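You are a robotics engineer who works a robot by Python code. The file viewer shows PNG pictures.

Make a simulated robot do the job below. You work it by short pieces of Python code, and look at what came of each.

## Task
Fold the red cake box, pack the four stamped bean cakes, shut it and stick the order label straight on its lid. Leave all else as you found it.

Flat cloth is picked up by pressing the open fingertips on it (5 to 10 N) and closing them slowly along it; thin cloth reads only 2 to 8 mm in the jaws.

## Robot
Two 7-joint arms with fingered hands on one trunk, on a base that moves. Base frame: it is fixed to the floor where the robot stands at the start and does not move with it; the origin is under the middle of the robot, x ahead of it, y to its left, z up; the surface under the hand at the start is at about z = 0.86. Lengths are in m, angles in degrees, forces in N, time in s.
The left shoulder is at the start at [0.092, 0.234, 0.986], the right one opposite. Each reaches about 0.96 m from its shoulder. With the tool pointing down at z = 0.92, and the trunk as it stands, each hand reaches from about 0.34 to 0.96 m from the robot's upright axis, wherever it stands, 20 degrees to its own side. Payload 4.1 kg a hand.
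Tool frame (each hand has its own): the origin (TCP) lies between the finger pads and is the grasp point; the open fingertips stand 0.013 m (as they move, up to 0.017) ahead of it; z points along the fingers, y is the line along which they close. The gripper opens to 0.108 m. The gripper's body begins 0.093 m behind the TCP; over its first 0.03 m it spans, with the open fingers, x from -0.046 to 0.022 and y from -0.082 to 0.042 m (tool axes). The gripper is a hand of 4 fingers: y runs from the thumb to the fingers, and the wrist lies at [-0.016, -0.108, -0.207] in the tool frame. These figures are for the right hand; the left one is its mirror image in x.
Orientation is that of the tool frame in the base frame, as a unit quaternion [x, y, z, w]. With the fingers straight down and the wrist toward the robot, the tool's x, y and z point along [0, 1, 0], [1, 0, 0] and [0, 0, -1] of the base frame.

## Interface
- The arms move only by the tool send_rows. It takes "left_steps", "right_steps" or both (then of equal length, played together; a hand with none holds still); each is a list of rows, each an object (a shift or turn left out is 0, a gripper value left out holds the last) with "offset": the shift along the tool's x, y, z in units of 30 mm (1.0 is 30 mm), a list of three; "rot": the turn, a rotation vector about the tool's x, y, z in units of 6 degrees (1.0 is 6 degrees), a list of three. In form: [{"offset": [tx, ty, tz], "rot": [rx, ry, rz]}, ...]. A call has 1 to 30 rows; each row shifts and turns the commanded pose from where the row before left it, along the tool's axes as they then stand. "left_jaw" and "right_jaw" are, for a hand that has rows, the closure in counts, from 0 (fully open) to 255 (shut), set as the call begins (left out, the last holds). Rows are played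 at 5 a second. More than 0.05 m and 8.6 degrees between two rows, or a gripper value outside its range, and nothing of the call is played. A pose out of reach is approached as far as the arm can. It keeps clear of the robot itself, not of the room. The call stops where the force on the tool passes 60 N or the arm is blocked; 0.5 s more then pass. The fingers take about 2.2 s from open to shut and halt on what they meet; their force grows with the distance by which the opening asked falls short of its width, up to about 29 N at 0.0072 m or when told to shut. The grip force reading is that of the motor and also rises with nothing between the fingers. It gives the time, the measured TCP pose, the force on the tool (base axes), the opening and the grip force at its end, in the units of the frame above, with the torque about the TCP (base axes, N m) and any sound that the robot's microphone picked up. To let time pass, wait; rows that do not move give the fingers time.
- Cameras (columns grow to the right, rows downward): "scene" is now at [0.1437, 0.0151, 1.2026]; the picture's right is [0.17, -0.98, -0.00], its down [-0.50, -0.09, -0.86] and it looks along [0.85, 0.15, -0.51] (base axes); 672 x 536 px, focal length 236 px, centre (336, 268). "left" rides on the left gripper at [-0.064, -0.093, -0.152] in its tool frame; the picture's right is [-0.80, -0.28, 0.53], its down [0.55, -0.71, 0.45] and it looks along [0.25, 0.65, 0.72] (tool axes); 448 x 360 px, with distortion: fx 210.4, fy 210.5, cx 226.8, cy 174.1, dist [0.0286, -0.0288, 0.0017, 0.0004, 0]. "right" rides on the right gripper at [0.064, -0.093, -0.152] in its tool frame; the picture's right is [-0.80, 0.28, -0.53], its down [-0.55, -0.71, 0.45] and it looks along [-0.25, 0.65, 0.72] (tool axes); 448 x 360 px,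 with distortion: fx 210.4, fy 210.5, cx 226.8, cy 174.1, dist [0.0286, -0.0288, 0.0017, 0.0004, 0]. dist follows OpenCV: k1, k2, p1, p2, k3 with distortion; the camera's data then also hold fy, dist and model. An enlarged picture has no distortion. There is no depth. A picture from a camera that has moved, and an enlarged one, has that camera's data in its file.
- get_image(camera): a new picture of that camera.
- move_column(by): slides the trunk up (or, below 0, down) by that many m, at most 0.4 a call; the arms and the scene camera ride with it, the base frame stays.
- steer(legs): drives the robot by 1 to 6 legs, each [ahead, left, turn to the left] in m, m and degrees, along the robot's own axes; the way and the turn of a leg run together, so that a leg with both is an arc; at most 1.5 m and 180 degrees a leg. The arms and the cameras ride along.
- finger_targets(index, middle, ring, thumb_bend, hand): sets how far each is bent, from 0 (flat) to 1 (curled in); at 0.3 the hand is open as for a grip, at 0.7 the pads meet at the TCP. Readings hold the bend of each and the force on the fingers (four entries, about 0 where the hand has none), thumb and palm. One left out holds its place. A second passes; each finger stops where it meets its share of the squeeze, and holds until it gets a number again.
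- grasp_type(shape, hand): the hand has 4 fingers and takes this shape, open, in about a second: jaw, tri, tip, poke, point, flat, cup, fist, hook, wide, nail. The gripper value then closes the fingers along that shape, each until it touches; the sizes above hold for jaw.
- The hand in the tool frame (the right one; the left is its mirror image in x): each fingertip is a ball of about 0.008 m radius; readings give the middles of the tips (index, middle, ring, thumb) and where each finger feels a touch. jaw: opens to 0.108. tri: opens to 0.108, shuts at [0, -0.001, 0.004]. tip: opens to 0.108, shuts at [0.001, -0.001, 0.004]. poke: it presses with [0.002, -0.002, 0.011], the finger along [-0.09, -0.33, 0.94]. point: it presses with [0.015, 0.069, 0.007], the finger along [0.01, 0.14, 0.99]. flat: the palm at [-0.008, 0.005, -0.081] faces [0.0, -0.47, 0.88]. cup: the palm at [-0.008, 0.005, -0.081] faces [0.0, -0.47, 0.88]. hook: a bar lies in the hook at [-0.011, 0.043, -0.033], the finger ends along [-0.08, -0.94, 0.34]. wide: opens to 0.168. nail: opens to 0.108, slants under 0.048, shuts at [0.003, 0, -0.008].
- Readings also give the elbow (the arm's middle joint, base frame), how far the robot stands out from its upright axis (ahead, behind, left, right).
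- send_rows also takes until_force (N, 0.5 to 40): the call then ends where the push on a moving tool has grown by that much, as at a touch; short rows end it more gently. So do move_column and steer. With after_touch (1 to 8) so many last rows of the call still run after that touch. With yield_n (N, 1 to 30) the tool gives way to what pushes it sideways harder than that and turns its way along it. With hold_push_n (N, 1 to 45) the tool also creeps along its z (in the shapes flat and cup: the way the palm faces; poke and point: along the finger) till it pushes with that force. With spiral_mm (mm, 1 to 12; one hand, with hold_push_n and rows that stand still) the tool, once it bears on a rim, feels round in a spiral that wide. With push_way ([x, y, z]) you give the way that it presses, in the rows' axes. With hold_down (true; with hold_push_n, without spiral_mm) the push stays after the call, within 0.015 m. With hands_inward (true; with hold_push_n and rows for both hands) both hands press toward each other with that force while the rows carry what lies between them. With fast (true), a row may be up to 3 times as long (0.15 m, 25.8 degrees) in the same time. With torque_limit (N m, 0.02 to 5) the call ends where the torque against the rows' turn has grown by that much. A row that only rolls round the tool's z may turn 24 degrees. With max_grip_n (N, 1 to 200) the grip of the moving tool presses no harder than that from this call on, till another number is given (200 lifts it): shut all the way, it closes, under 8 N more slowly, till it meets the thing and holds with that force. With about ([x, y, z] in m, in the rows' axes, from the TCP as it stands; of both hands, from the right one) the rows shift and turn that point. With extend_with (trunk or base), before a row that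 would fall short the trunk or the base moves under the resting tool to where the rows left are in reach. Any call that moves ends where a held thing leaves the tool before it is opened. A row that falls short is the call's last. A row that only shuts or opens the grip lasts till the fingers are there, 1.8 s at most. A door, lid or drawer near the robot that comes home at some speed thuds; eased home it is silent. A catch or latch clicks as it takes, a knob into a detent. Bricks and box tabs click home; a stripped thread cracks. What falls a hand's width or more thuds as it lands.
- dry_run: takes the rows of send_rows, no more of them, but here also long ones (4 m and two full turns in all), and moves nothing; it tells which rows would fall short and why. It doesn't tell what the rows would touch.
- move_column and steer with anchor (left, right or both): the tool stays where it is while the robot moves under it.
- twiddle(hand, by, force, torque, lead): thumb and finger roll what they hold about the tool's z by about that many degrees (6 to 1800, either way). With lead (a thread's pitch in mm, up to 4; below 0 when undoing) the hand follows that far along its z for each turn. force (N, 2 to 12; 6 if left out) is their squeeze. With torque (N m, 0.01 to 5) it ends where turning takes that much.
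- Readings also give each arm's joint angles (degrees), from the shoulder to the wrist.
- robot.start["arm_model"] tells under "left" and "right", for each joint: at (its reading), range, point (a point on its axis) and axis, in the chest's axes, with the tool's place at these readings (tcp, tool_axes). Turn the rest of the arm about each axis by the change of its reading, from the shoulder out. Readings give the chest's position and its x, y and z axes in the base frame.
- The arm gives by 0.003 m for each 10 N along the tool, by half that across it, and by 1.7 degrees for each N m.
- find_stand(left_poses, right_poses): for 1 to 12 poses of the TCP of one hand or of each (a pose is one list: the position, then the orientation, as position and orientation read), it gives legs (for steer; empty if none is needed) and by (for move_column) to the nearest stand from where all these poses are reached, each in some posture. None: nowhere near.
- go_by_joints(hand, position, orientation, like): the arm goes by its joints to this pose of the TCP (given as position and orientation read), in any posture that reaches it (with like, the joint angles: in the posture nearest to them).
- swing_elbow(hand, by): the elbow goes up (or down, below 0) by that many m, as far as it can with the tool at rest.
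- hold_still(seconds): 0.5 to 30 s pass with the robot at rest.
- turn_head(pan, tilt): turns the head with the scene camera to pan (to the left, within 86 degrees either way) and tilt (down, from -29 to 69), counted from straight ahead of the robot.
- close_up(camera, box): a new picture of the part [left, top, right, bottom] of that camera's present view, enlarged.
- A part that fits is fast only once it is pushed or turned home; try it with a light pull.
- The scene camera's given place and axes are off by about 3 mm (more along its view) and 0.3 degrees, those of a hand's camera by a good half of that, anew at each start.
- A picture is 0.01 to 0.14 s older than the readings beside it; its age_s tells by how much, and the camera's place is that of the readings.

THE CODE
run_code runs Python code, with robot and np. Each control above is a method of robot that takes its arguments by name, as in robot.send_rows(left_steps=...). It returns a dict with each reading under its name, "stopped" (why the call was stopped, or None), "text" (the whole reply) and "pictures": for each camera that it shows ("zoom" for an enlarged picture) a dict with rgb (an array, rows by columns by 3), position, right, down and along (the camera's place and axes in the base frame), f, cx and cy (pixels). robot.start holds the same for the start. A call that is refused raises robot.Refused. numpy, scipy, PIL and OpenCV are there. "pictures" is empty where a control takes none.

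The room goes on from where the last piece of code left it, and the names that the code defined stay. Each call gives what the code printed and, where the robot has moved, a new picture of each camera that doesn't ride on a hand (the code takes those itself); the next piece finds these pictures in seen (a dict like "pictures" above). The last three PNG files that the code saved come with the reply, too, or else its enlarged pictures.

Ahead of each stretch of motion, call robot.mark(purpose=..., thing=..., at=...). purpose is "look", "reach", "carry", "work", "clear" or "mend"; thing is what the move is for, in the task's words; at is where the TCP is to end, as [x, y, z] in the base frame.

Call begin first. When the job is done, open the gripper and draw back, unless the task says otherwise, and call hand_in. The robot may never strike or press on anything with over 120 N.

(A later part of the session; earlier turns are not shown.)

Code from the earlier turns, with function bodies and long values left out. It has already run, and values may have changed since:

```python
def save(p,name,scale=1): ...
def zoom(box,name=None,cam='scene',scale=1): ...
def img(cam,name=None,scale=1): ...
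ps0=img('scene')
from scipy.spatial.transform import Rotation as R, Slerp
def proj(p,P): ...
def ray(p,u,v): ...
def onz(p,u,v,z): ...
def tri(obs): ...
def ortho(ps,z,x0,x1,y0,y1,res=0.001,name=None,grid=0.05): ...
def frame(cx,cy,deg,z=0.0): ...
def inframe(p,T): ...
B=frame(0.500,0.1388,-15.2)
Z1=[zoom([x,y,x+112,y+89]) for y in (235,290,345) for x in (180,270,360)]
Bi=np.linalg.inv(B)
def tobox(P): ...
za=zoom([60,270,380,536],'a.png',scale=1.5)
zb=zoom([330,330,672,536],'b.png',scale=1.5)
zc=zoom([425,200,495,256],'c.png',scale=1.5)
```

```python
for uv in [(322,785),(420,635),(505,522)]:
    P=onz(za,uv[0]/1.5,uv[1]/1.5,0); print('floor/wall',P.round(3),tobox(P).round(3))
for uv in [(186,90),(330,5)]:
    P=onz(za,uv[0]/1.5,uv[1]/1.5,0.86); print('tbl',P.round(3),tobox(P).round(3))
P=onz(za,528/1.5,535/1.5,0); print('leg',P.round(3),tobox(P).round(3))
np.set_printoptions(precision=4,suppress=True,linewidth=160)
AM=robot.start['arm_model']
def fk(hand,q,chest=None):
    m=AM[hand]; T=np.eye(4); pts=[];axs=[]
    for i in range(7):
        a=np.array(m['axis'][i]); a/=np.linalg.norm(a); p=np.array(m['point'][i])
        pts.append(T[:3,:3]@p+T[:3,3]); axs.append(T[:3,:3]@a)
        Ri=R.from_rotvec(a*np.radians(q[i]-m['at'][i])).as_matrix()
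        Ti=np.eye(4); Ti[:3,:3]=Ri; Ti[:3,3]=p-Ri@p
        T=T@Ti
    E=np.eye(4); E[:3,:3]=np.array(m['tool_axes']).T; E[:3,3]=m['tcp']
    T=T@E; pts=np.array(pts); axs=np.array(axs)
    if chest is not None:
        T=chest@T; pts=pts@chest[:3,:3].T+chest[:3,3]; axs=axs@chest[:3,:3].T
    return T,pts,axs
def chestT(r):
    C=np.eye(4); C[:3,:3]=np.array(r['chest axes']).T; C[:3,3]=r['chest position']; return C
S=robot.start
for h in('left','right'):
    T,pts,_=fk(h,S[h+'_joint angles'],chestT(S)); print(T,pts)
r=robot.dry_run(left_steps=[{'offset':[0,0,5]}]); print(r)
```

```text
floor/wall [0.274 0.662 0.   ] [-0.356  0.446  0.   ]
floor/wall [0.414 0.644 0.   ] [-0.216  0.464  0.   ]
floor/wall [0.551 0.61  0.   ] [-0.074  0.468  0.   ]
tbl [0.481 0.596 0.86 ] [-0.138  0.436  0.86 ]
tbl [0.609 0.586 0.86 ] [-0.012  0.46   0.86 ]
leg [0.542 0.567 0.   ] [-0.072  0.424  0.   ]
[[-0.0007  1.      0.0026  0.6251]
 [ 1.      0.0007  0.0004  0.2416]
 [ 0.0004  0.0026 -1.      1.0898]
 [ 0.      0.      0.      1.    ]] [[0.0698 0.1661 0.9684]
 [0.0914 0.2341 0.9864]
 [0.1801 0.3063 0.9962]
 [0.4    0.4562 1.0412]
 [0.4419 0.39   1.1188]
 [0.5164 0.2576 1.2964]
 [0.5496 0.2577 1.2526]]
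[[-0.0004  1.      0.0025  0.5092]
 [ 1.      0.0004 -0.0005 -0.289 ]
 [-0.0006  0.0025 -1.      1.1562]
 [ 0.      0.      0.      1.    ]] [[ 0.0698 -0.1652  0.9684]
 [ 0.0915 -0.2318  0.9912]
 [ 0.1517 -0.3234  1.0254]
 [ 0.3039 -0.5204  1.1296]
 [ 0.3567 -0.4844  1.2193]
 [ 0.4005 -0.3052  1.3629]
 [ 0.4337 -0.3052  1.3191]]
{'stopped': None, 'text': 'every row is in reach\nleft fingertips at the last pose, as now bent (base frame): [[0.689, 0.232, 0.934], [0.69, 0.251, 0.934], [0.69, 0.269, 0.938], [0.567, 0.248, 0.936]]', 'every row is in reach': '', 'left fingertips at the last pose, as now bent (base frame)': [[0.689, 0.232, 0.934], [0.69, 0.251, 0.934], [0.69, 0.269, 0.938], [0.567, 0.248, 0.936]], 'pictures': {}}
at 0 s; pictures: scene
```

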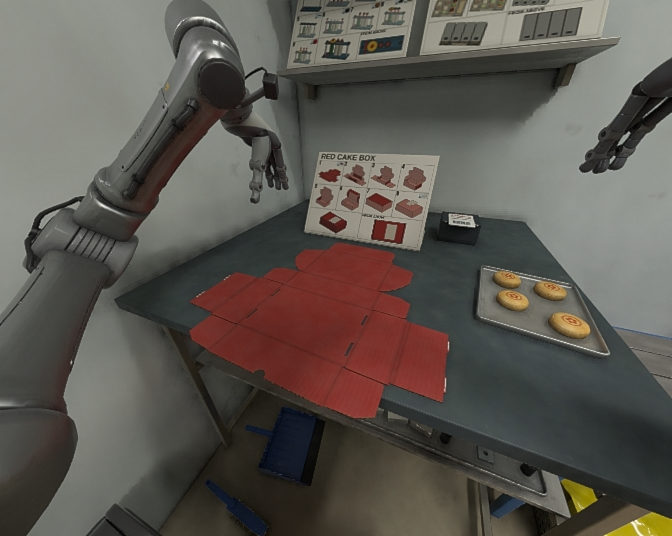

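```python
from scipy.optimize import least_squares
R0=np.array([[0,1,0],[1,0,0],[0,0,-1.]])
def ori(yaw=0,pitch=0,roll=0):
    # yaw: heading of tool y (deg, box frame); pitch>0: fingers (tool z) swing forward; roll about heading
    return R.from_euler('z',yaw,degrees=True).as_matrix()@R.from_euler('x',roll,degrees=True).as_matrix()@R.from_euler('y',-pitch,degrees=True).as_matrix()@R0
def pose(p,Rm,at=(0,0,0),F=None):
    F=B if F is None else F
    T=np.eye(4); T[:3,:3]=Rm; T[:3,3]=np.array(p,float)-Rm@np.array(at,float); return F@T
def ik_all(hand,T,chest,n=14,seed=0):
    rng=np.random.default_rng(seed); lo,hi=np.array(AM[hand]['range']).T; out=[]
    def res(q):
        Tq,_,_=fk(hand,q,chest)
        return np.r_[(Tq[:3,3]-T[:3,3])*10,R.from_matrix(Tq[:3,:3].T@T[:3,:3]).as_rotvec()]
    for i in range(n):
        q0=np.clip(np.array(AM[hand]['at'])+rng.normal(0,35,7),lo+3,hi-3)
        s=least_squares(res,q0,bounds=(lo+2,hi-2),max_nfev=40,x_scale=50)
        if s.cost<1e-5: out.append(s.x)
    return out
def chest_up(dz):
    C=chestT(S).copy(); C[2,3]+=dz; return C
ZT=0.86
tests={'L front start':('left',pose([-0.135,0.05,0.845],ori(0,40),at=(0.007,-0.061,0.002))),
'L front end':('left',pose([-0.045,0.05,0.91],ori(0,10),at=(0.007,-0.061,0.002))),
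'R hold':('right',pose([0,-0.05,0.87],ori(80))),
'R back':('right',pose([0.14,-0.08,0.875],ori(90),at=(0,0.115,-0.02))),
'L side':('left',pose([0,0.115,0.89],ori(-90))),
}
import time
t=time.time()
for dz in(0,0.15,0.3):
  for k,(h,T) in tests.items():
    qs=ik_all(h,T,chest_up(dz),n=6)
    print(dz,k,len(qs))
    for q in qs[:3]: print('    ',q.round(0),tobox(fk(h,q,chest_up(dz))[1][3]).round(2))
print(time.time()-t)
```

```text
0 L front start 0
0 L front end 0
0 R hold 2
     [  70.   23.  -34.  105. -111.   93. -165.] [ 0.07 -0.42  0.89]
     [  86.   38.  -58.  105.  -97.   69. -159.] [ 0.09 -0.47  1.01]
0 R back 0
0 L side 1
     [  52.   54.   -9.  110.  116. -108.  -36.] [-0.24  0.31  0.89]
0.15 L front start 0
0.15 L front end 0
0.15 R hold 0
0.15 R back 0
0.15 L side 3
     [  35.   41.   -6.  113.   97. -111.  -46.] [-0.27  0.26  0.91]
     [ 42.  60. -26. 113. 108. -89. -50.] [-0.3   0.33  1.01]
     [ 42.  61. -27. 113. 109. -88. -51.] [-0.3   0.33  1.02]
0.3 L front start 5
     [  45.   65. -120.  126.  -62.  -82.  128.] [-0.33  0.34  1.15]
     [-18.  47. -40. 125. -62. -31.  90.] [-0.6   0.22  1.  ]
     [-25.  34. -30. 126. -48. -22.  66.] [-0.63  0.13  0.97]
0.3 L front end 3
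     [ 23.  53. -54. 134.   8. -71.  62.] [-0.36  0.29  1.05]
     [ 53.  66. -92. 134.   1. -62.  94.] [-0.29  0.34  1.2 ]
     [ 34.  60. -68. 134.   6. -67.  75.] [-0.34  0.32  1.11]
0.3 R hold 1
     [  33.   15.  -38.  100. -139.   76.  169.] [-0.07 -0.47  0.97]
0.3 R back 2
     [ 102.   31. -138.   87. -141.  -15. -116.] [ 0.08 -0.42  1.37]
     [ 103.   30. -141.   86. -134.  -18. -122.] [ 0.08 -0.41  1.37]
0.3 L side 1
     [ 40.  61. -47. 107. 103. -71. -63.] [-0.31  0.33  1.15]
22.86719822883606
at 0 s; pictures: none, as the robot has not moved
```

```python
def _rot(a,th):
    K=np.array([[0,-a[2],a[1]],[a[2],0,-a[0]],[-a[1],a[0],0]])
    return np.eye(3)+np.sin(th)[:,None,None]*K+(1-np.cos(th))[:,None,None]*(K@K)
def fkb(hand,Q):
    m=AM[hand]; n=len(Q); Rm=np.tile(np.eye(3),(n,1,1)); t=np.zeros((n,3)); pts=[];axs=[]
    for i in range(7):
        a=np.array(m['axis'][i]); a/=np.linalg.norm(a); p=np.array(m['point'][i])
        pts.append(Rm@p+t); axs.append(Rm@a)
        Ri=_rot(a,np.radians(Q[:,i]-m['at'][i]))
        t=t+np.einsum('nij,nj->ni',Rm,p-Ri@p); Rm=Rm@Ri
    return Rm@np.array(m['tcp'])+t, Rm@np.array(m['tool_axes']).T, np.stack(pts,1), np.stack(axs,1)
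def ikb(hand,T,chest,n=60,Q0=None,it=60,margin=3):
    lo,hi=np.array(AM[hand]['range']).T; lo=lo+margin;hi=hi-margin
    rng=np.random.default_rng(1)
    Q=rng.uniform(lo,hi,(n,7)) if Q0 is None else np.array(Q0,float).reshape(-1,7)
    Tc=np.linalg.inv(chest)@T
    for k in range(it):
        p,Rm,pts,axs=fkb(hand,Q)
        e=np.c_[(Tc[:3,3]-p)*3,R.from_matrix(Tc[:3,:3]@Rm.transpose(0,2,1)).as_rotvec()]
        J=np.concatenate([np.cross(axs,p[:,None]-pts)*3,axs],2).transpose(0,2,1)
        for _ in range(2):
            dq=np.einsum('nji,nj->ni',J,np.linalg.solve(J@J.transpose(0,2,1)+0.003*np.eye(6),e[...,None])[...,0])
            blk=((Q<=lo+1e-6)&(dq<0))|((Q>=hi-1e-6)&(dq>0)); J=J*(~blk)[:,None,:]
        dq=np.degrees(dq); dq*=np.minimum(1,25/(np.abs(dq).max(1,keepdims=True)+1e-9))
        Q=np.clip(Q+dq,lo,hi)
    ok=np.linalg.norm(e,axis=1)<0.005
    el=pts[:,3]@chest[:3,:3].T+chest[:3,3]
    return Q[ok],el[ok]
def chest_at(bx,by,bh,dz):
    C=B@frame(bx,by,bh); C[2,3]=0.9681+dz; return C
def summ(h,T,C):
    Q,el=ikb(h,T,C)
    if not len(Q): return 'none'
    lo,hi=np.array(AM[h]['range']).T
    mg=np.minimum(Q-lo,hi-Q).min(1); i=mg.argmax()
    return 'n=%d best margin %.0f q=%s elbow=%s'%(len(Q),mg[i],Q[i].round(0),tobox(el[i]).round(2))
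t=time.time()
for st in [(-0.443,-0.264,15.2,0.0),(-0.443,-0.264,15.2,0.2),(-0.443,-0.264,15.2,0.35),(-0.56,-0.12,0,0.2),(-0.56,-0.12,0,0.35)]:
    print(st)
    for k,(h,T) in tests.items(): print('  ',k,summ(h,T,chest_at(*st)))
print(time.time()-t)
```

```text
(-0.443, -0.264, 15.2, 0.0)
   L front start none
   L front end n=34 best margin 18 q=[  68.   70.  -33.  126. -109.   85. -128.] elbow=[-0.27  0.34  1.01]
   R hold n=27 best margin 16 q=[ 86.  40. -63. 128.  73. -68.  44.] elbow=[ 0.09 -0.49  1.01]
   R back n=29 best margin 35 q=[ 105.   63. -106.   97.  -43.   40.  137.] elbow=[ 0.03 -0.6   1.13]
   L side n=36 best margin 42 q=[ 96.  79. -96.  94. -35.  73.  96.] elbow=[-0.3   0.33  1.11]
(-0.443, -0.264, 15.2, 0.2)
   L front start n=6 best margin 3 q=[ -22.  -20.   25.  141. -127.   65.  125.] elbow=[-0.5  -0.16  0.82]
   L front end n=28 best margin 13 q=[  35.   57.  -28.  131. -138.   80. -134.] elbow=[-0.32  0.32  1.02]
   R hold n=32 best margin 36 q=[ 100.   33. -105.  104. -111.   26. -136.] elbow=[ 0.07 -0.42  1.27]
   R back n=33 best margin 35 q=[  80.   55. -100.   93.  -60.   29.  137.] elbow=[ 0.06 -0.59  1.19]
   L side n=31 best margin 52 q=[ 65.  72. -80.  92. -50.  63.  92.] elbow=[-0.28  0.34  1.17]
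(-0.443, -0.264, 15.2, 0.35)
   L front start n=28 best margin 29 q=[ -31.   12.   -5.  115. -107.   16.  115.] elbow=[-0.63  0.    0.98]
   L front end n=29 best margin 18 q=[  74.   60. -125.  126.  -12.  -57.  122.] elbow=[-0.22  0.31  1.31]
   R hold n=31 best margin 37 q=[  73.   29. -110.  107.   20.  -34.   70.] elbow=[ 0.07 -0.45  1.23]
   R back n=36 best margin 46 q=[ 63.  46. -95.  79. -63.  25. 126.] elbow=[ 0.05 -0.58  1.22]
   L side n=36 best margin 57 q=[ 51.  61. -78.  81. -57.  58.  83.] elbow=[-0.27  0.32  1.22]
(-0.56, -0.12, 0, 0.2)
   L front start n=17 best margin 6 q=[-10.  18. -39. 138. -42. -59.  44.] elbow=[-0.54  0.22  0.8 ]
   L front end n=28 best margin 20 q=[  98.   60. -103.  124. -138.   65.  -77.] elbow=[-0.17  0.33  1.3 ]
   R hold n=28 best margin 35 q=[ 59.  31. -60. 109.  67. -64.   2.] elbow=[-0.14 -0.47  1.03]
   R back n=45 best margin 53 q=[ 78.  39. -93.  55. -40.  54. 100.] elbow=[-0.11 -0.48  1.14]
   L side n=32 best margin 53 q=[ 66.  71. -81.  91. -52.  54. 105.] elbow=[-0.24  0.42  1.17]
(-0.56, -0.12, 0, 0.35)
   L front start n=27 best margin 32 q=[-20.  16. -33. 112. -66. -32.  73.] elbow=[-0.6   0.21  0.96]
   L front end n=28 best margin 28 q=[  8.   5. -22. 116. -12. -79.  24.] elbow=[-0.41  0.14  0.94]
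   R hold n=35 best margin 48 q=[ 52.  27. -71.  96.  60. -49.  -5.] elbow=[-0.17 -0.46  1.12]
   R back n=44 best margin 50 q=[ 59.  27. -62.  59.  98. -59. -61.] elbow=[-0.14 -0.45  1.17]
   L side n=45 best margin 64 q=[ 53.  60. -81.  80. -55.  47.  95.] elbow=[-0.23  0.4   1.23]
2.862041711807251
at 0 s; pictures: none, as the robot has not moved
```

```python
LAST={'r':S}
def keep(r):
    if 'left_position' in r: LAST['r']=r
    return r
def cur(h,r=None):
    r=r or LAST['r']; T=np.eye(4); T[:3,:3]=R.from_quat(r[h+'_orientation']).as_matrix(); T[:3,3]=r[h+'_position']; return T
def brief(r,hands=('left','right')):
    print('t',r.get('time_s'),'stopped:',r.get('stopped'))
    for h in hands:
        T=np.linalg.inv(B)@cur(h,r)
        tips=np.array(r[h+'_fingertips'])@T[:3,:3].T+T[:3,3]
        print(h,'tcp(box)',T[:3,3].round(4),'F(box)',(B[:3,:3].T@np.array(r[h+'_wrist_force'])).round(1),'w',r[h+'_width'],'ff',r[h+'_finger forces'],'q',np.round(r[h+'_joint angles']),'elb',tobox(r[h+'_elbow']).round(2))
        print('   tips(box)',tips.round(4).tolist())
    known=('time_s','left_','right_','trunk travel','robot x','stands out','chest','head pan')
    for l in r['text'].split('\n'):
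        if not l.startswith(known) or 'touch' in l or 'mean' in l: print('   >',l)
robot.mark(purpose='reach',thing='red cake box',at=[0.629,0.241,1.086])
r=keep(robot.move_column(by=0.33,anchor='both')); brief(r)
r=keep(robot.turn_head(pan=12,tilt=55)); print(r['text'])
```

```text
t 5.6 stopped: None
left tcp(box) [0.0989 0.1323 1.0871] F(box) [0.5 0.4 0. ] w 0.1075 ff [0.0, 0.1, 0.0, 0.0, 0.0, 0.0] q [ 44.  54. -38. 125.  42. -92.  62.] elb [-0.27  0.31  1.17]
   tips(box) [[0.1598, 0.1404, 1.0837], [0.1566, 0.1585, 1.0827], [0.1508, 0.1762, 1.0866], [0.0384, 0.1228, 1.0857]]
right tcp(box) [ 0.1246 -0.4091  1.1537] F(box) [-0.3 -0.2  0.4] w 0.1075 ff [0.1, 0.1, 0.1, 0.0, 0.0, 0.0] q [  52.   84.  -34.  126. -110.   79. -124.] elb [-0.06 -0.78  1.33]
   tips(box) [[0.1813, -0.3834, 1.1499], [0.1865, -0.4026, 1.1496], [0.1917, -0.4196, 1.1533], [0.0675, -0.4319, 1.1515]]
time_s: 6.8
left_position: [0.6303, 0.2409, 1.0873]
left_orientation: [0.706, 0.708, -0.002, -0.001]
left_wrist_force: [-0.5, 0.8, -0.3]
left_wrist_torque: [0.0, 0.02, 0.05]
left_width: 0.1075
left_gripper_force: 0.1
left_shape: jaw
left_bend: [0.3, 0.3, 0.3, 0.3]
left_finger forces: [0.0, 0.0, 0.0, 0.1, 0.0, 0.0]
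left_fingertips: [[-0.0083, 0.0609, 0.0032], [0.01, 0.0626, 0.0041], [0.0286, 0.0617, 0.0002], [0.0069, -0.0608, 0.0016]]
left_joint angles: [43.8, 54.5, -38.0, 124.8, 41.9, -91.6, 61.5]
left_elbow: [0.323, 0.5047, 1.1683]
right_position: [0.5136, -0.2901, 1.1533]
right_orientation: [0.706, 0.708, -0.001, -0.001]
right_wrist_force: [0.1, 0.2, 0.5]
right_wrist_torque: [-0.01, 0.04, 0.0]
right_width: 0.1075
right_gripper_force: 0.0
right_shape: jaw
right_bend: [0.3, 0.3, 0.3, 0.3]
right_finger forces: [0.0, 0.0, 0.0, 0.0, 0.1, 0.0]
right_fingertips: [[0.0098, 0.0615, 0.0036], [-0.0101, 0.0614, 0.0039], [-0.0279, 0.0619, 0.0002], [-0.0068, -0.0611, 0.0024]]
right_joint angles: [51.8, 84.2, -34.2, 126.0, -109.7, 78.7, -124.5]
right_elbow: [0.2313, -0.5919, 1.3301]
trunk travel left (down, up): [-0.805, 0.135]
robot x, y, heading: [-0.0001, -0.0026, 0.1]
stands out: [0.712, 0.289, 0.586, 0.664]
chest position: [0.005, -0.001, 1.2992]
chest axes: [[1.0, 0.0, -0.0036], [0.0, 1.0, 0.0004], [0.0036, -0.0004, 1.0]]
head pan, tilt: [11.9, 55.0]
at 7 s; pictures: scene
```

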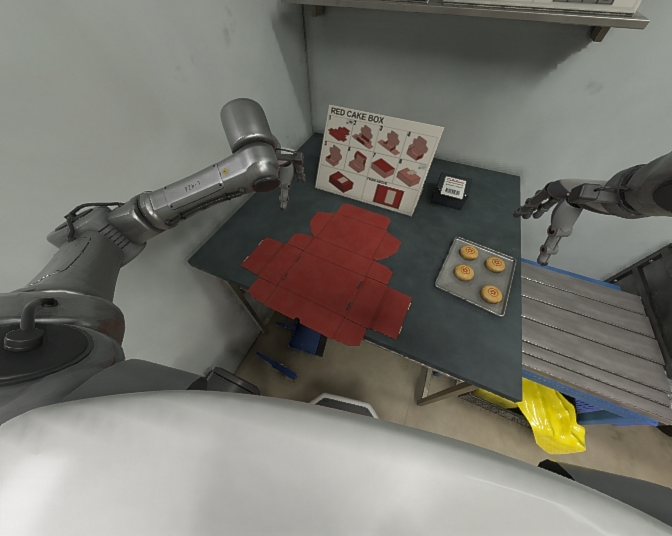

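```python
ps1=img('scene')
Z2=[zoom([x,y,x+112,y+89]) for y in (195,270) for x in (230,320)]
ortho([inframe(p,B) for p in [ps1]+Z2],0.862,-0.17,0.40,-0.3,0.3,0.0005,'a.png')
zl1=zoom([420,165,490,221],'b.png',scale=1.5)
zt1=zoom([425,230,535,318],'c.png',scale=1.5)
```

```text
at 7 s; pictures: a.png, b.png, c.png
```

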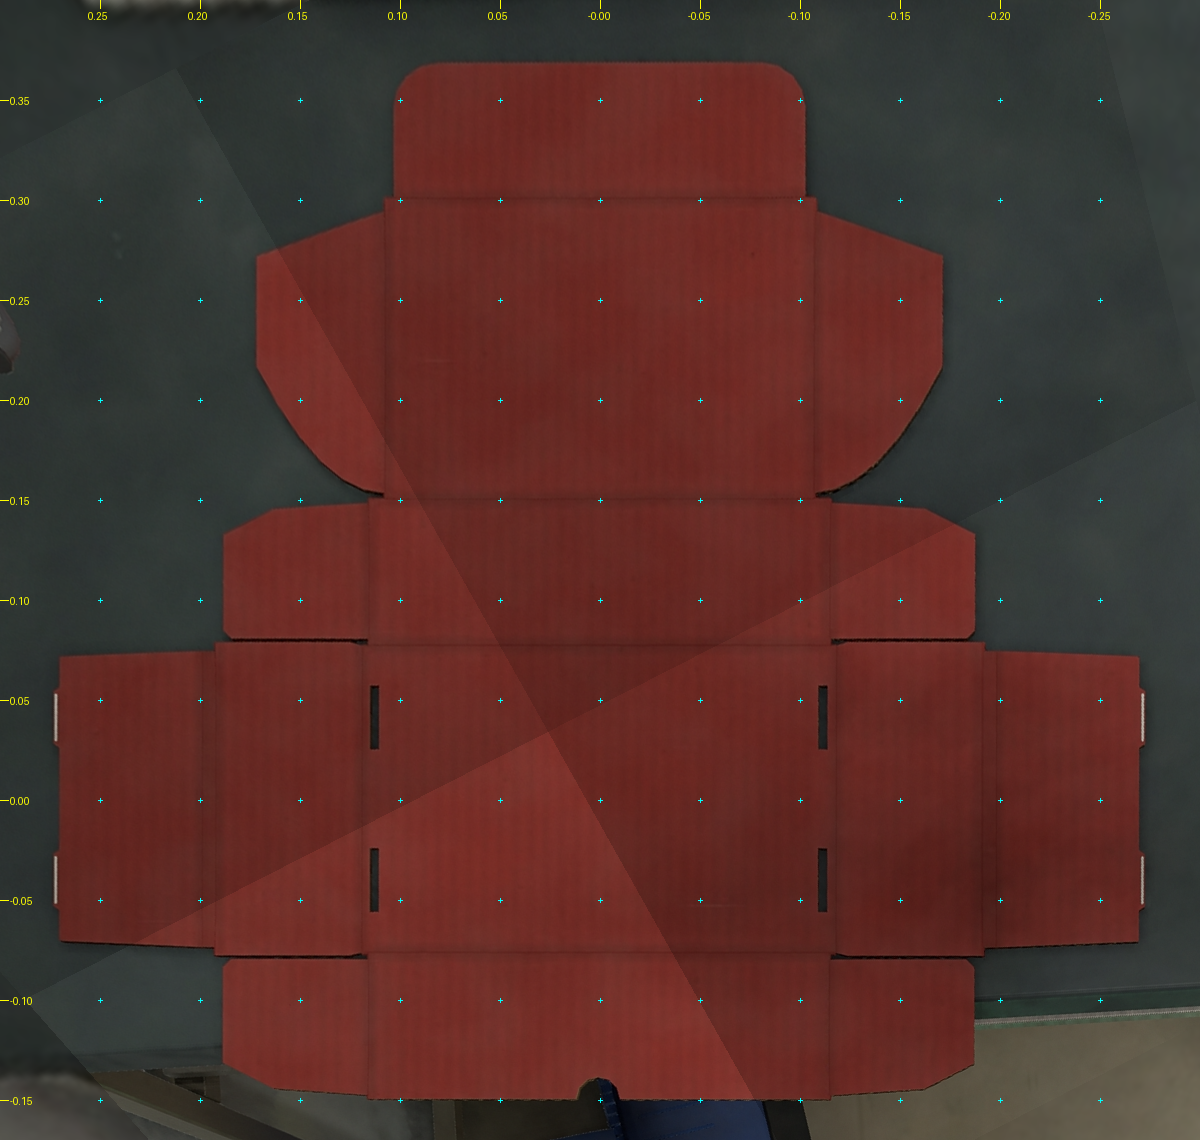

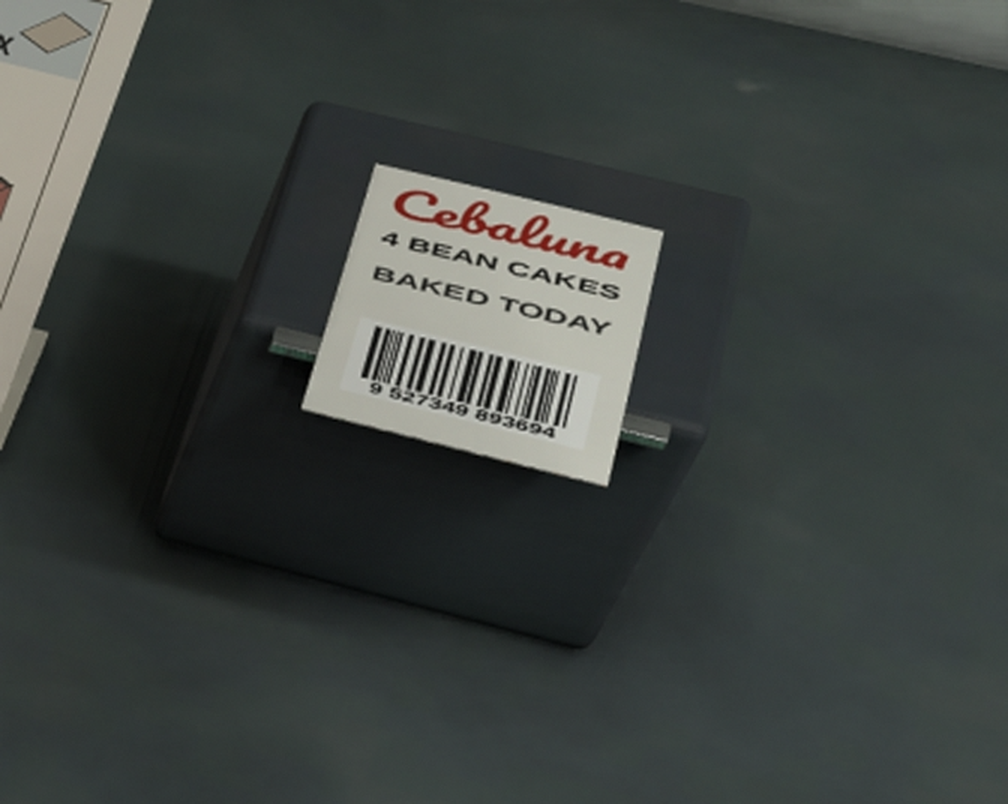

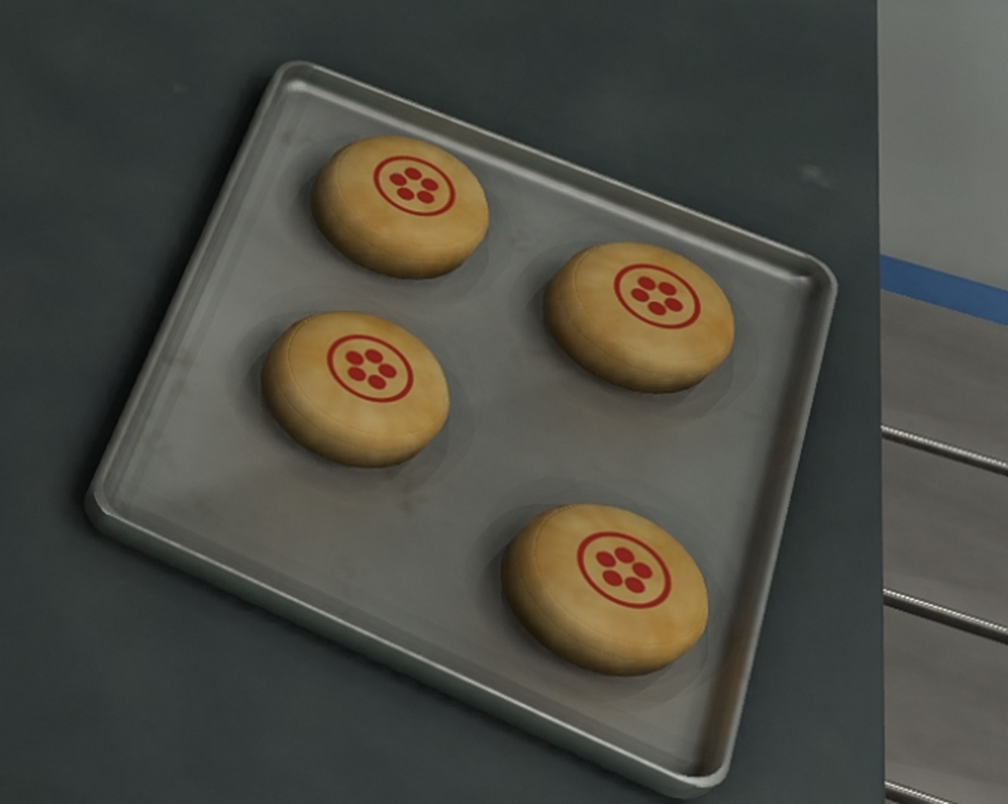

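```python
LAB=[]
for a,b in zip([(343,195),(684,230),(727,394),(343,348)],[(376,163),(664,232),(608,486),(302,408)]):
    X,e=tri([(zc,a[0]/1.5,a[1]/1.5),(zl1,b[0]/1.5,b[1]/1.5)]); LAB.append(X); print('label',X,np.round(e,4))
LAB=np.array(LAB); print(np.linalg.norm(LAB-np.roll(LAB,1,0),axis=1))
CK=[]
for a,b in zip([(524,37),(653,68),(542,95),(712,168)],[(414,186),(657,296),(370,368),(623,570)]):
    X,e=tri([(zb,a[0]/1.5,a[1]/1.5),(zt1,b[0]/1.5,b[1]/1.5)]); CK.append(X); print('cake',X,tobox(X),np.round(e,4))

def interp(T0,T1,s,at=(0,0,0)):
    at=np.array(at,float)
    Rm=T0[:3,:3]@R.from_rotvec(s*R.from_matrix(T0[:3,:3].T@T1[:3,:3]).as_rotvec()).as_matrix()
    p=(1-s)*(T0[:3,3]+T0[:3,:3]@at)+s*(T1[:3,3]+T1[:3,:3]@at)
    T=np.eye(4);T[:3,:3]=Rm;T[:3,3]=p-Rm@at; return T
def dist(T0,T1):
    return np.linalg.norm(T1[:3,3]-T0[:3,3]),np.degrees(R.from_matrix(T0[:3,:3].T@T1[:3,:3]).magnitude())
def densify(Ts,step=0.03,ang=6.0,at=(0,0,0)):
    out=[]
    for a,b in zip(Ts[:-1],Ts[1:]):
        d,g=dist(a,b); n=max(1,int(np.ceil(max(d/step,g/ang)-1e-6)))
        out+=[interp(a,b,(i+1)/n,at) for i in range(n)]
    return out
def resample(Ts,n):
    c=np.r_[0,np.cumsum([max(dist(a,b)[0]/0.03,dist(a,b)[1]/6,1e-6) for a,b in zip(Ts[:-1],Ts[1:])])]
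    out=[]
    for s in np.linspace(0,c[-1],n+1)[1:]:
        i=min(np.searchsorted(c,s,side='left')-1,len(Ts)-2); i=max(i,0)
        out.append(interp(Ts[i],Ts[i+1],(s-c[i])/(c[i+1]-c[i])))
    return out
def rows(T0,Ts):
    out=[]
    for T in Ts:
        D=np.linalg.inv(T0)@T
        out.append({'offset':(D[:3,3]/0.03).round(5).tolist(),'rot':(np.degrees(R.from_matrix(D[:3,:3]).as_rotvec())/6).round(5).tolist()}); T0=T
    return out
def dry(left=None,right=None):
    kw={}
    n=max(len(left or []),len(right or []))
    for h,Ts in(('left',left),('right',right)):
        if Ts: kw[h+'_steps']=rows(cur(h),list(Ts)+[Ts[-1]]*(n-len(Ts)))
    print(robot.dry_run(**kw)['text'])
def play(left=None,right=None,start={},**kw):
    n=max(len(left or []),len(right or [])); rr={}
    for h,Ts in(('left',left),('right',right)):
        if Ts: rr[h]=rows(start.get(h,cur(h)),list(Ts)+[Ts[-1]]*(n-len(Ts)))
    for i in range(0,n,30):
        r=keep(robot.send_rows(**{h+'_steps':v[i:i+30] for h,v in rr.items()},**kw))
        if r['stopped']: break
    return r
def simq(h,Ts,q=None,C=None,verbose=True):
    q=np.array(LAST['r'][h+'_joint angles'] if q is None else q,float); C=chestT(LAST['r']) if C is None else C
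    lo,hi=np.array(AM[h]['range']).T; out=[]
    for T in Ts:
        Q,el=ikb(h,T,C,Q0=[q],it=25,margin=1)
        if not len(Q): 
            print('lost at',tobox(T[:3,3]).round(3),q.round()); return out
        q=Q[0]; out.append((q,tobox(el[0])))
    if verbose:
        for q,e in out[::max(1,len(out)//6)]+[out[-1]]: print('   ',q.round(),e.round(2))
    return out
C=chestT(LAST['r'])
FL=(-0.01,0.115,-0.021)
for T in [pose([0,-0.02,0.88],ori(85,-10),at=FL),pose([0.14,-0.08,0.875],ori(90),at=FL)]:
    Q,el=ikb('right',T,C,n=40)
    o=np.argsort(el[:,2])
    for i in o[::2]: print(Q[i].round(),tobox(el[i]).round(2))
    print()
```

```text
label [ 1.031  -0.2413  0.9368] [0.0005 0.0005]
label [ 1.013  -0.3155  0.9378] [0.0005 0.0005]
label [ 0.9031 -0.292   0.9358] [0.0006 0.0006]
label [ 0.9197 -0.2172  0.9355] [0.0003 0.0003]
[0.114  0.0763 0.1124 0.0766]
cake [ 0.7042 -0.3203  0.8857] [ 0.3175 -0.3895  0.8857] [0.0002 0.0002]
cake [ 0.6671 -0.3963  0.8888] [ 0.3015 -0.4725  0.8888] [0.0002 0.0002]
cake [ 0.6149 -0.2951  0.8885] [ 0.2246 -0.3887  0.8885] [0.0003 0.0003]
cake [ 0.5495 -0.3668  0.8886] [ 0.1803 -0.475   0.8886] [0.0005 0.0005]
[  15.    0.  -17.  109. -155.  102.  141.] [-0.2  -0.43  0.94]
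[ 20.  12. -45. 120.  30. -95.  -5.] [-0.15 -0.48  0.95]
[  30.   22.  -40.  106. -135.   84.  167.] [-0.07 -0.52  1.  ]
[ 48.  35. -77. 123.  42. -67.  27.] [ 0.02 -0.55  1.1 ]
[  58.   36.  -75.  105. -120.   57. -169.] [ 0.05 -0.53  1.16]
[  65.   37.  -83.  105. -118.   51. -164.] [ 0.07 -0.52  1.2 ]
[  81.   36. -115.  121.   31.  -38.   62.] [ 0.09 -0.48  1.28]
[  91.   32. -127.  119.   20.  -29.   80.] [ 0.09 -0.44  1.33]
[  96.   29. -134.  117.    9.  -24.   96.] [ 0.08 -0.41  1.36]
[ 111.   14. -132.  110. -161.   17.  -73.] [ 0.03 -0.29  1.42]

[ 21.   3. -11. 101.  38. -96. -46.] [-0.15 -0.43  0.95]
[  23.    7.    1.   85. -138.   92.  116.] [-0.13 -0.46  0.96]
[  26.   19.  -15.   83. -124.   80.  126.] [-0.09 -0.52  0.99]
[ 52.  47. -75. 106.  68. -40.  -8.] [ 0.03 -0.61  1.16]
[ 62.  47. -90.  83. -72.  28. 134.] [ 0.05 -0.59  1.21]
[  74.   46. -112.   86.  -43.   14.  117.] [ 0.07 -0.56  1.26]
[  78.   47. -117.  104.   52.   -9.   25.] [ 0.08 -0.55  1.28]
[  81.   45. -125.   97.   13.    1.   66.] [ 0.08 -0.54  1.29]
[  81.   45. -124.   99.   25.   -1.   55.] [ 0.08 -0.54  1.29]
[  96.   33. -132.   88. -154.   -9. -109.] [ 0.09 -0.44  1.36]
[ 100.   27. -144.   83. -123.  -19. -132.] [ 0.08 -0.4   1.37]
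[ 100.   27. -144.   83. -123.  -20. -132.] [ 0.08 -0.4   1.37]
at 7 s; pictures: none, as the robot has not moved
```

```python
def pq(T): return dict(position=T[:3,3].tolist(),orientation=R.from_matrix(T[:3,:3]).as_quat().tolist())
T=pose([0.0,-0.04,0.98],ori(85,-10),at=FL)
robot.mark(purpose='reach',thing='red cake box floor',at=T[:3,3].tolist())
r=keep(robot.grasp_type(shape='flat',hand='right')); print(r['right_fingertips'],r['right_bend'])
r=keep(robot.go_by_joints(hand='right',like=[48,35,-77,123,42,-67,27],**pq(T))); brief(r)
zoom([300,190,480,340],'a.png',scale=1.5)
img('right','b.png',2)
```

```text
[[0.0121, 0.1008, -0.0231], [-0.0126, 0.1089, -0.0159], [-0.0347, 0.1025, -0.0225], [0.0134, 0.0507, -0.0261]] [0.03, 0.04, 0.03, 0.74]
t 12.3 stopped: None
left tcp(box) [0.0978 0.1329 1.0857] F(box) [ 0.7  0.9 -0.7] w 0.1075 ff [0.0, 0.0, 0.1, 0.1, 0.0, 0.1] q [ 44.  55. -38. 125.  42. -92.  62.] elb [-0.27  0.31  1.17]
   tips(box) [[0.1587, 0.141, 1.0823], [0.1555, 0.1591, 1.0813], [0.1497, 0.1768, 1.0852], [0.0373, 0.1234, 1.0843]]
right tcp(box) [-0.0203 -0.1552  0.9792] F(box) [ 0.4  0.  -0.3] w 0.0001 ff [0.0, 0.1, 0.1, 0.1, 0.0, 0.0] q [ 55.  41. -70. 135.  52. -74.  31.] elb [ 0.04 -0.57  1.15]
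   tips(box) [[-0.0224, -0.0475, 0.9877], [0.0018, -0.0408, 0.9809], [0.0261, -0.0503, 0.9863], [-0.0289, -0.0956, 0.9994]]
at 12 s; pictures: scene, a.png, b.png
```

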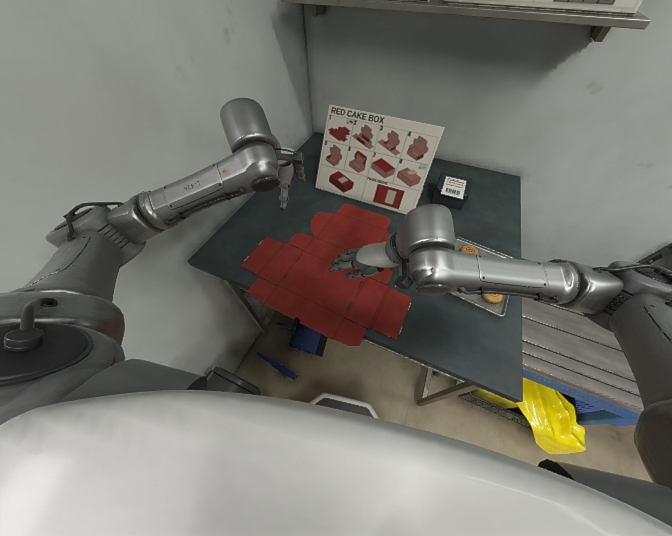

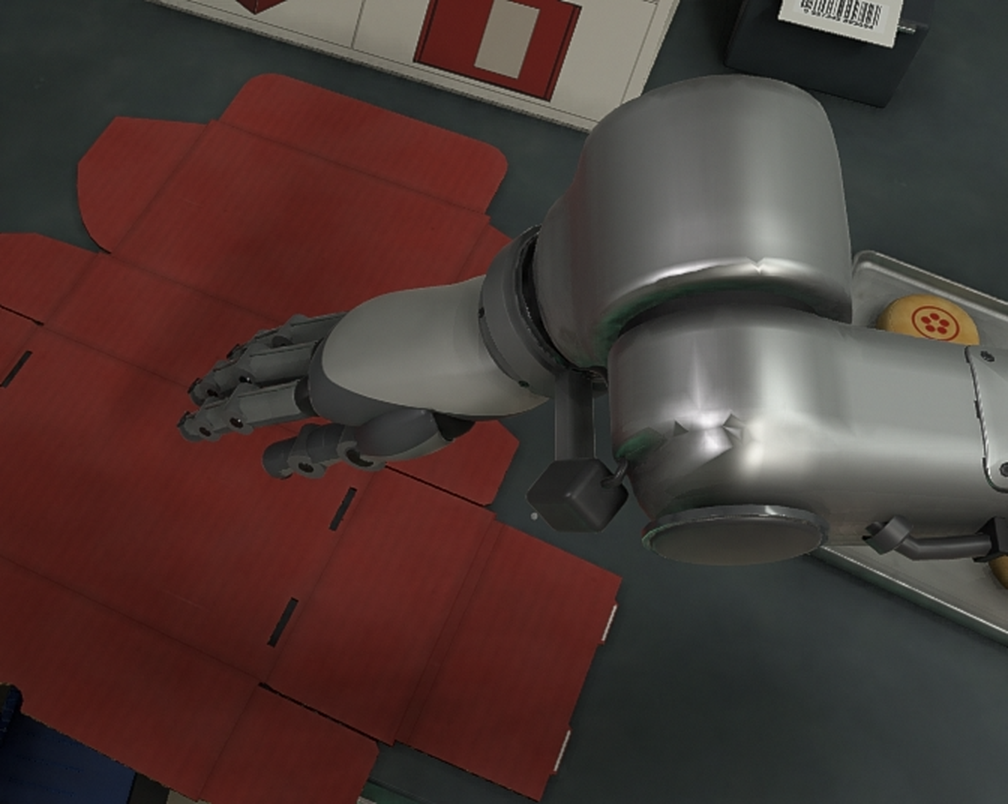

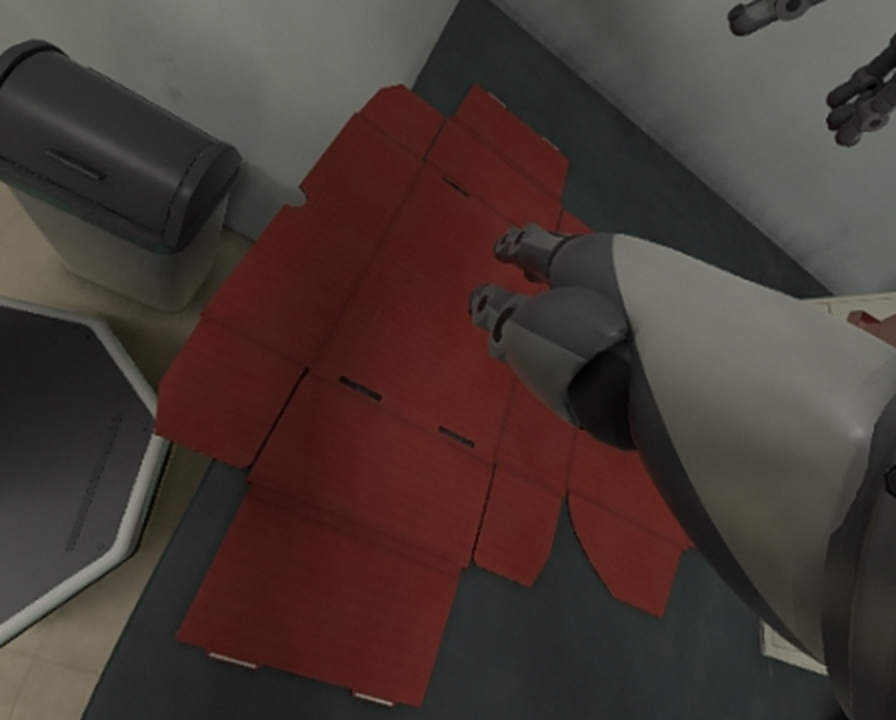

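```python
pr1=img('right')
print('bin',tri([(za,190/1.5,707/1.5),(pr1,114,70)]))
THL=np.array([0.0069,-0.0608,0.0016]); FL=np.array([-0.0126,0.1089,-0.0159])
ZH=0.861
def front_thumb(th,y=0.07):
    t=np.radians(th)
    if th<=45:
        e=np.array([-0.077-0.073*np.cos(t),ZH+0.073*np.sin(t)])
        c=e-0.011*np.array([.707,.707])-0.024*np.array([-.707,.707]); p=45
    else:
        c=np.array([-0.077,ZH])+0.049*np.array([-np.cos(t),np.sin(t)])+0.0095*np.array([-np.sin(t),-np.cos(t)]); p=np.interp(th,[45,55,115],[45,45,5])
    return pose([c[0],y,c[1]],ori(0,p),at=THL)
T0=front_thumb(-4)
pre=pose([-0.185,0.07,0.875],ori(0,45),at=THL)
via=pose([-0.15,0.085,0.97],ori(0,30),at=THL)
Lp=densify([cur('left'),via,pre],0.04,7)+densify([pre,T0],0.02)
sweep=[front_thumb(t) for t in np.arange(0,121,6)]
simq('left',Lp+sweep)
dry(left=[via,pre,T0]+sweep)
Rp=densify([cur('right'),pose([0.003,-0.03,0.882],ori(85,-10),at=FL)],0.02)
dry(right=Rp)
```

```text
bin (array([0.2354, 0.5051, 0.5235]), [np.float64(0.0037744061951720904), np.float64(0.0037744061951722166)])
lost at [-0.033  0.096  1.03 ] [ 12.  36. -21. 143.  14. -89.  39.]
every row is in reach
left fingertips at the last pose, as now bent (base frame): [[0.573, 0.175, 0.918], [0.579, 0.193, 0.918], [0.583, 0.211, 0.922], [0.46, 0.223, 0.909]]
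every row is in reach
right fingertips at the last pose, as now bent (base frame): [[0.471, 0.114, 0.892], [0.496, 0.114, 0.886], [0.516, 0.099, 0.892], [0.452, 0.069, 0.905]]
at 12 s; pictures: scene
```

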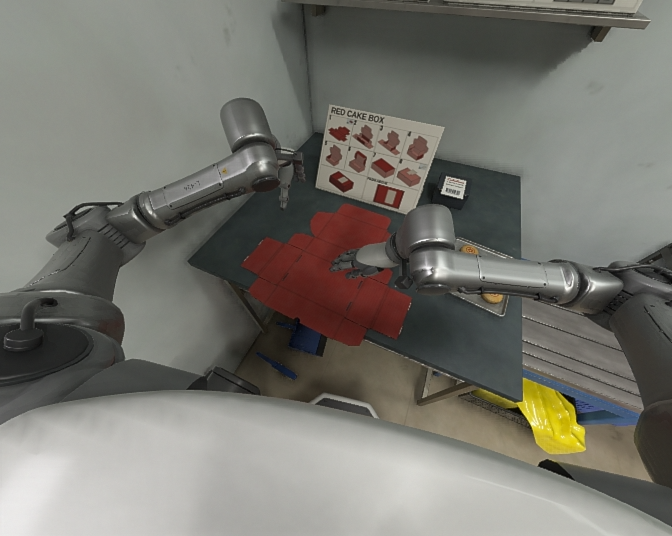

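```python
via=pose([-0.07,0.10,0.945],ori(0,12),at=THL)
via2=pose([-0.16,0.08,0.895],ori(0,32),at=THL)
pre=pose([-0.178,0.07,0.862],ori(0,45),at=THL)
Lp=resample([cur('left'),via,via2,pre],14)
out=simq('left',Lp+densify([pre,T0],0.02)+sweep)
Rp=resample([cur('right'),pose([0.003,-0.03,0.882],ori(85,-10),at=FL)],10)
if len(out)>30:
    robot.mark(purpose='reach',thing='front wall of the red cake box',at=pre[:3,3].tolist())
    r=play(left=Lp,right=Rp); brief(r)
    img('left','a.png',2); zoom([230,215,420,365],'b.png',scale=1.5)
```

```text
[ 40.  55. -39. 128.  38. -88.  61.] [-0.29  0.31  1.15]
    [ 13.  58. -43. 137.  10. -65.  57.] [-0.43  0.31  1.09]
    [-33.  34. -23. 127. -49. -13.  66.] [-0.67  0.12  1.02]
    [-32.  20. -17. 118. -55.   1.  65.] [-0.65  0.04  0.98]
    [-27.  30. -23. 124. -52. -12.  69.] [-0.63  0.11  0.99]
    [ -6.  50. -42. 133. -26. -46.  64.] [-0.53  0.25  1.03]
    [ 18.  53. -51. 133.  11. -69.  58.] [-0.39  0.29  1.07]
    [ 19.  53. -51. 132.  12. -70.  58.] [-0.39  0.29  1.07]
t 16.4 stopped: None
left tcp(box) [-0.1364  0.0639  0.9069] F(box) [ 0.3 -0.1  0. ] w 0.1077 ff [0.1, 0.0, 0.0, 0.0, 0.0, 0.1] q [-38.  22. -16. 124. -49.   2.  59.] elb [-0.69  0.04  1.  ]
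   tips(box) [[-0.091, 0.0553, 0.9475], [-0.089, 0.0736, 0.9481], [-0.0924, 0.0922, 0.9503], [-0.1784, 0.071, 0.863]]
right tcp(box) [-0.0182 -0.1389  0.8841] F(box) [ 0.2 -0.   0.9] w 0.0001 ff [0.0, 0.0, 0.0, 0.1, 0.1, 0.0] q [ 48.  36. -76. 124.  42. -68.  26.] elb [ 0.01 -0.55  1.1 ]
   tips(box) [[-0.0206, -0.0311, 0.8913], [0.0036, -0.0245, 0.8845], [0.028, -0.0339, 0.8902], [-0.027, -0.0792, 0.9035]]
   > left joints allow a turn about the tool's z of: [280.0, -40.0]
   > right joints allow a turn about the tool's z of: [70.0, -210.0]
at 16 s; pictures: scene, a.png, b.png
```

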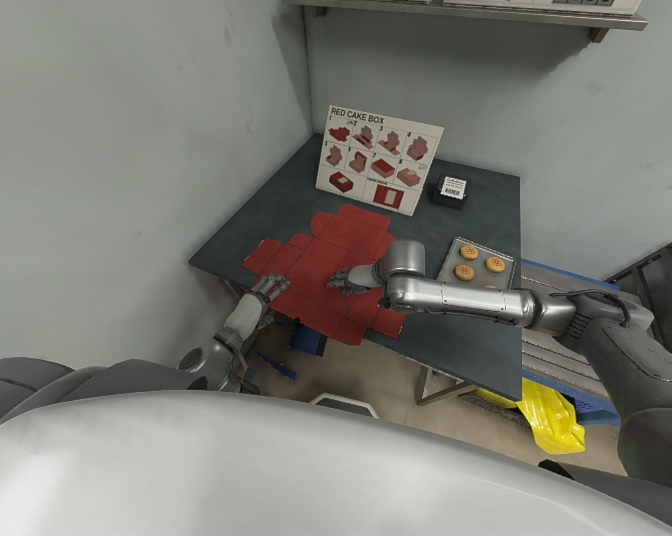

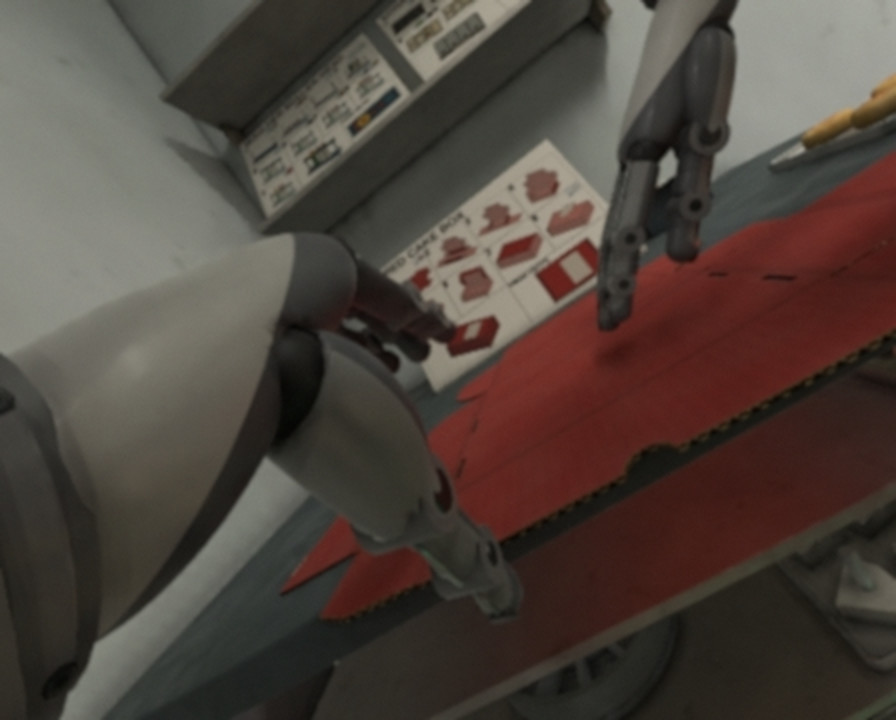

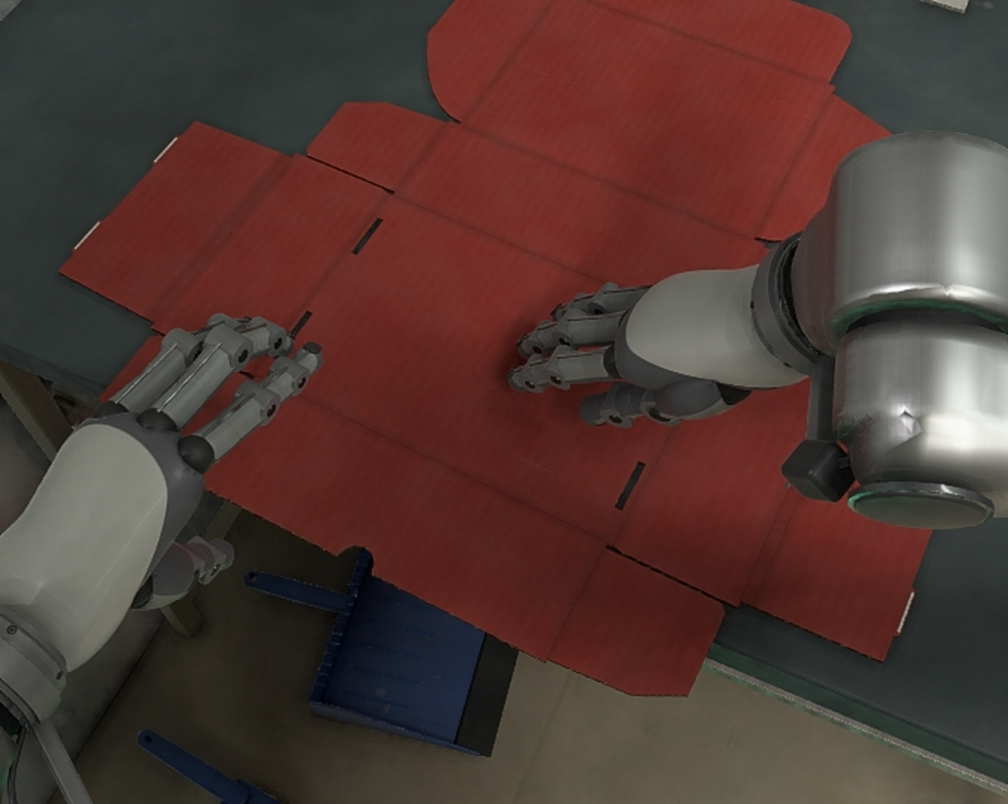

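```python
def down_in(h,v=(0,0,-1)): return (cur(h)[:3,:3].T@(B[:3,:3]@np.array(v,float))).tolist()
T=pose([0.012,-0.03,0.866],ori(85,-10),at=FL)
robot.mark(purpose='work',thing='red cake box floor (hold it down)',at=T[:3,3].tolist())
r=play(right=densify([cur('right'),pose([0.012,-0.03,0.876],ori(85,-10),at=FL),T],0.004),until_force=3); brief(r,['right'])
r=keep(robot.send_rows(right_steps=[{}]*4,hold_push_n=10,push_way=down_in('right'),hold_down=True)); brief(r,['right'])
```

```text
t 18.0 stopped: None
right tcp(box) [-0.012  -0.1384  0.8708] F(box) [-1.2 -0.3  0.4] w 0.0001 ff [0.1, 0.1, 0.0, 0.1, 0.0, 0.1] q [ 47.  36. -76. 122.  42. -66.  24.] elb [ 0.01 -0.55  1.09]
   tips(box) [[-0.0154, -0.0307, 0.8787], [0.0087, -0.0237, 0.8717], [0.0332, -0.033, 0.8772], [-0.0212, -0.0788, 0.8906]]
   > right joints allow a turn about the tool's z of: [70.0, -210.0]
t 19.3 stopped: None
right tcp(box) [-0.0116 -0.1385  0.863 ] F(box) [-0.1 -0.9  5.9] w 0.0001 ff [0.1, 5.8, 0.1, 0.0, 0.1, 0.0] q [ 46.  36. -76. 121.  41. -64.  23.] elb [ 0.   -0.56  1.09]
   tips(box) [[-0.0153, -0.0309, 0.8729], [0.01, -0.0206, 0.8677], [0.0333, -0.0331, 0.8716], [-0.0211, -0.0793, 0.8839]]
   > left_mean force: [0.02, -0.26, 0.07]
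   > right_mean force: [-0.51, -1.45, 3.86]
   > right_touch: [-, [-0.0122, 0.1163, -0.0179], -, -]
   > right joints allow a turn about the tool's z of: [80.0, -210.0]
at 19 s; pictures: scene
```

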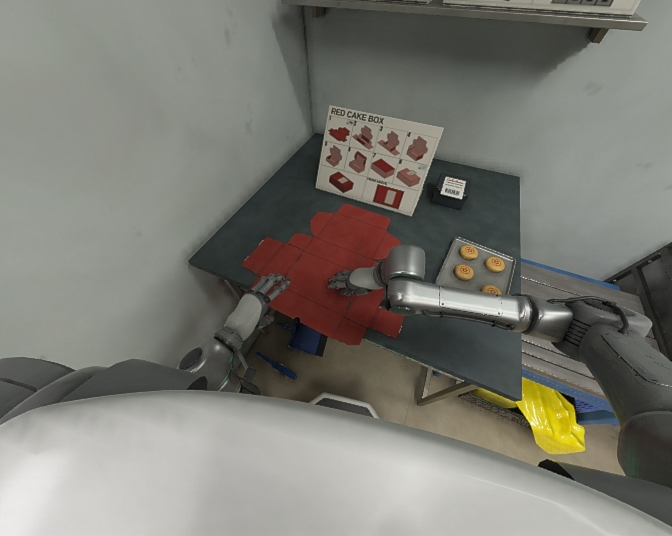

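```python
Lp=densify([cur('left'),pose([-0.162,0.07,0.838],ori(0,45),at=THL),front_thumb(-3)],0.015)+[front_thumb(t) for t in np.arange(3,52,8)]
robot.mark(purpose='work',thing='front wall of the red cake box (fold up)',at=Lp[-1][:3,3].tolist())
r=play(left=Lp+[Lp[-1]]*3); brief(r)
print(tobox(Lp[-1][:3,3]))
img('left','a.png',2); zoom([230,215,420,365],'b.png',scale=1.5)
```

```text
t 22.6 stopped: None
left tcp(box) [-0.0725  0.063   0.9379] F(box) [-2.1  0.9 -2.7] w 0.1079 ff [0.0, 0.0, 0.0, 0.1, 3.6, 0.0] q [-26.  30. -24. 125. -49. -14.  66.] elb [-0.63  0.11  0.99]
   tips(box) [[-0.0276, 0.055, 0.9792], [-0.0258, 0.0733, 0.9798], [-0.0293, 0.0919, 0.9818], [-0.1138, 0.0697, 0.8933]]
right tcp(box) [-0.0088 -0.1376  0.8627] F(box) [ 3.8  1.4 10. ] w 0.0001 ff [0.0, 9.9, 0.1, 0.0, 0.1, 0.0] q [ 45.  36. -76. 121.  39. -63.  24.] elb [ 0.   -0.56  1.09]
   tips(box) [[-0.0113, -0.0303, 0.8752], [0.0132, -0.0235, 0.8693], [0.0372, -0.033, 0.8741], [-0.0177, -0.0789, 0.885]]
   > left_mean force: [-2.3, 1.59, -3.1]
   > left_touch: [-, -, -, [0.0042, -0.0459, -0.018]]
   > right_mean force: [3.17, 0.65, 10.27]
   > right_touch: [-, [-0.0129, 0.1151, -0.0162], -, -]
   > left joints allow a turn about the tool's z of: [300.0, -50.0]
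[-0.0734  0.0631  0.9372]
at 23 s; pictures: scene, a.png, b.png
```

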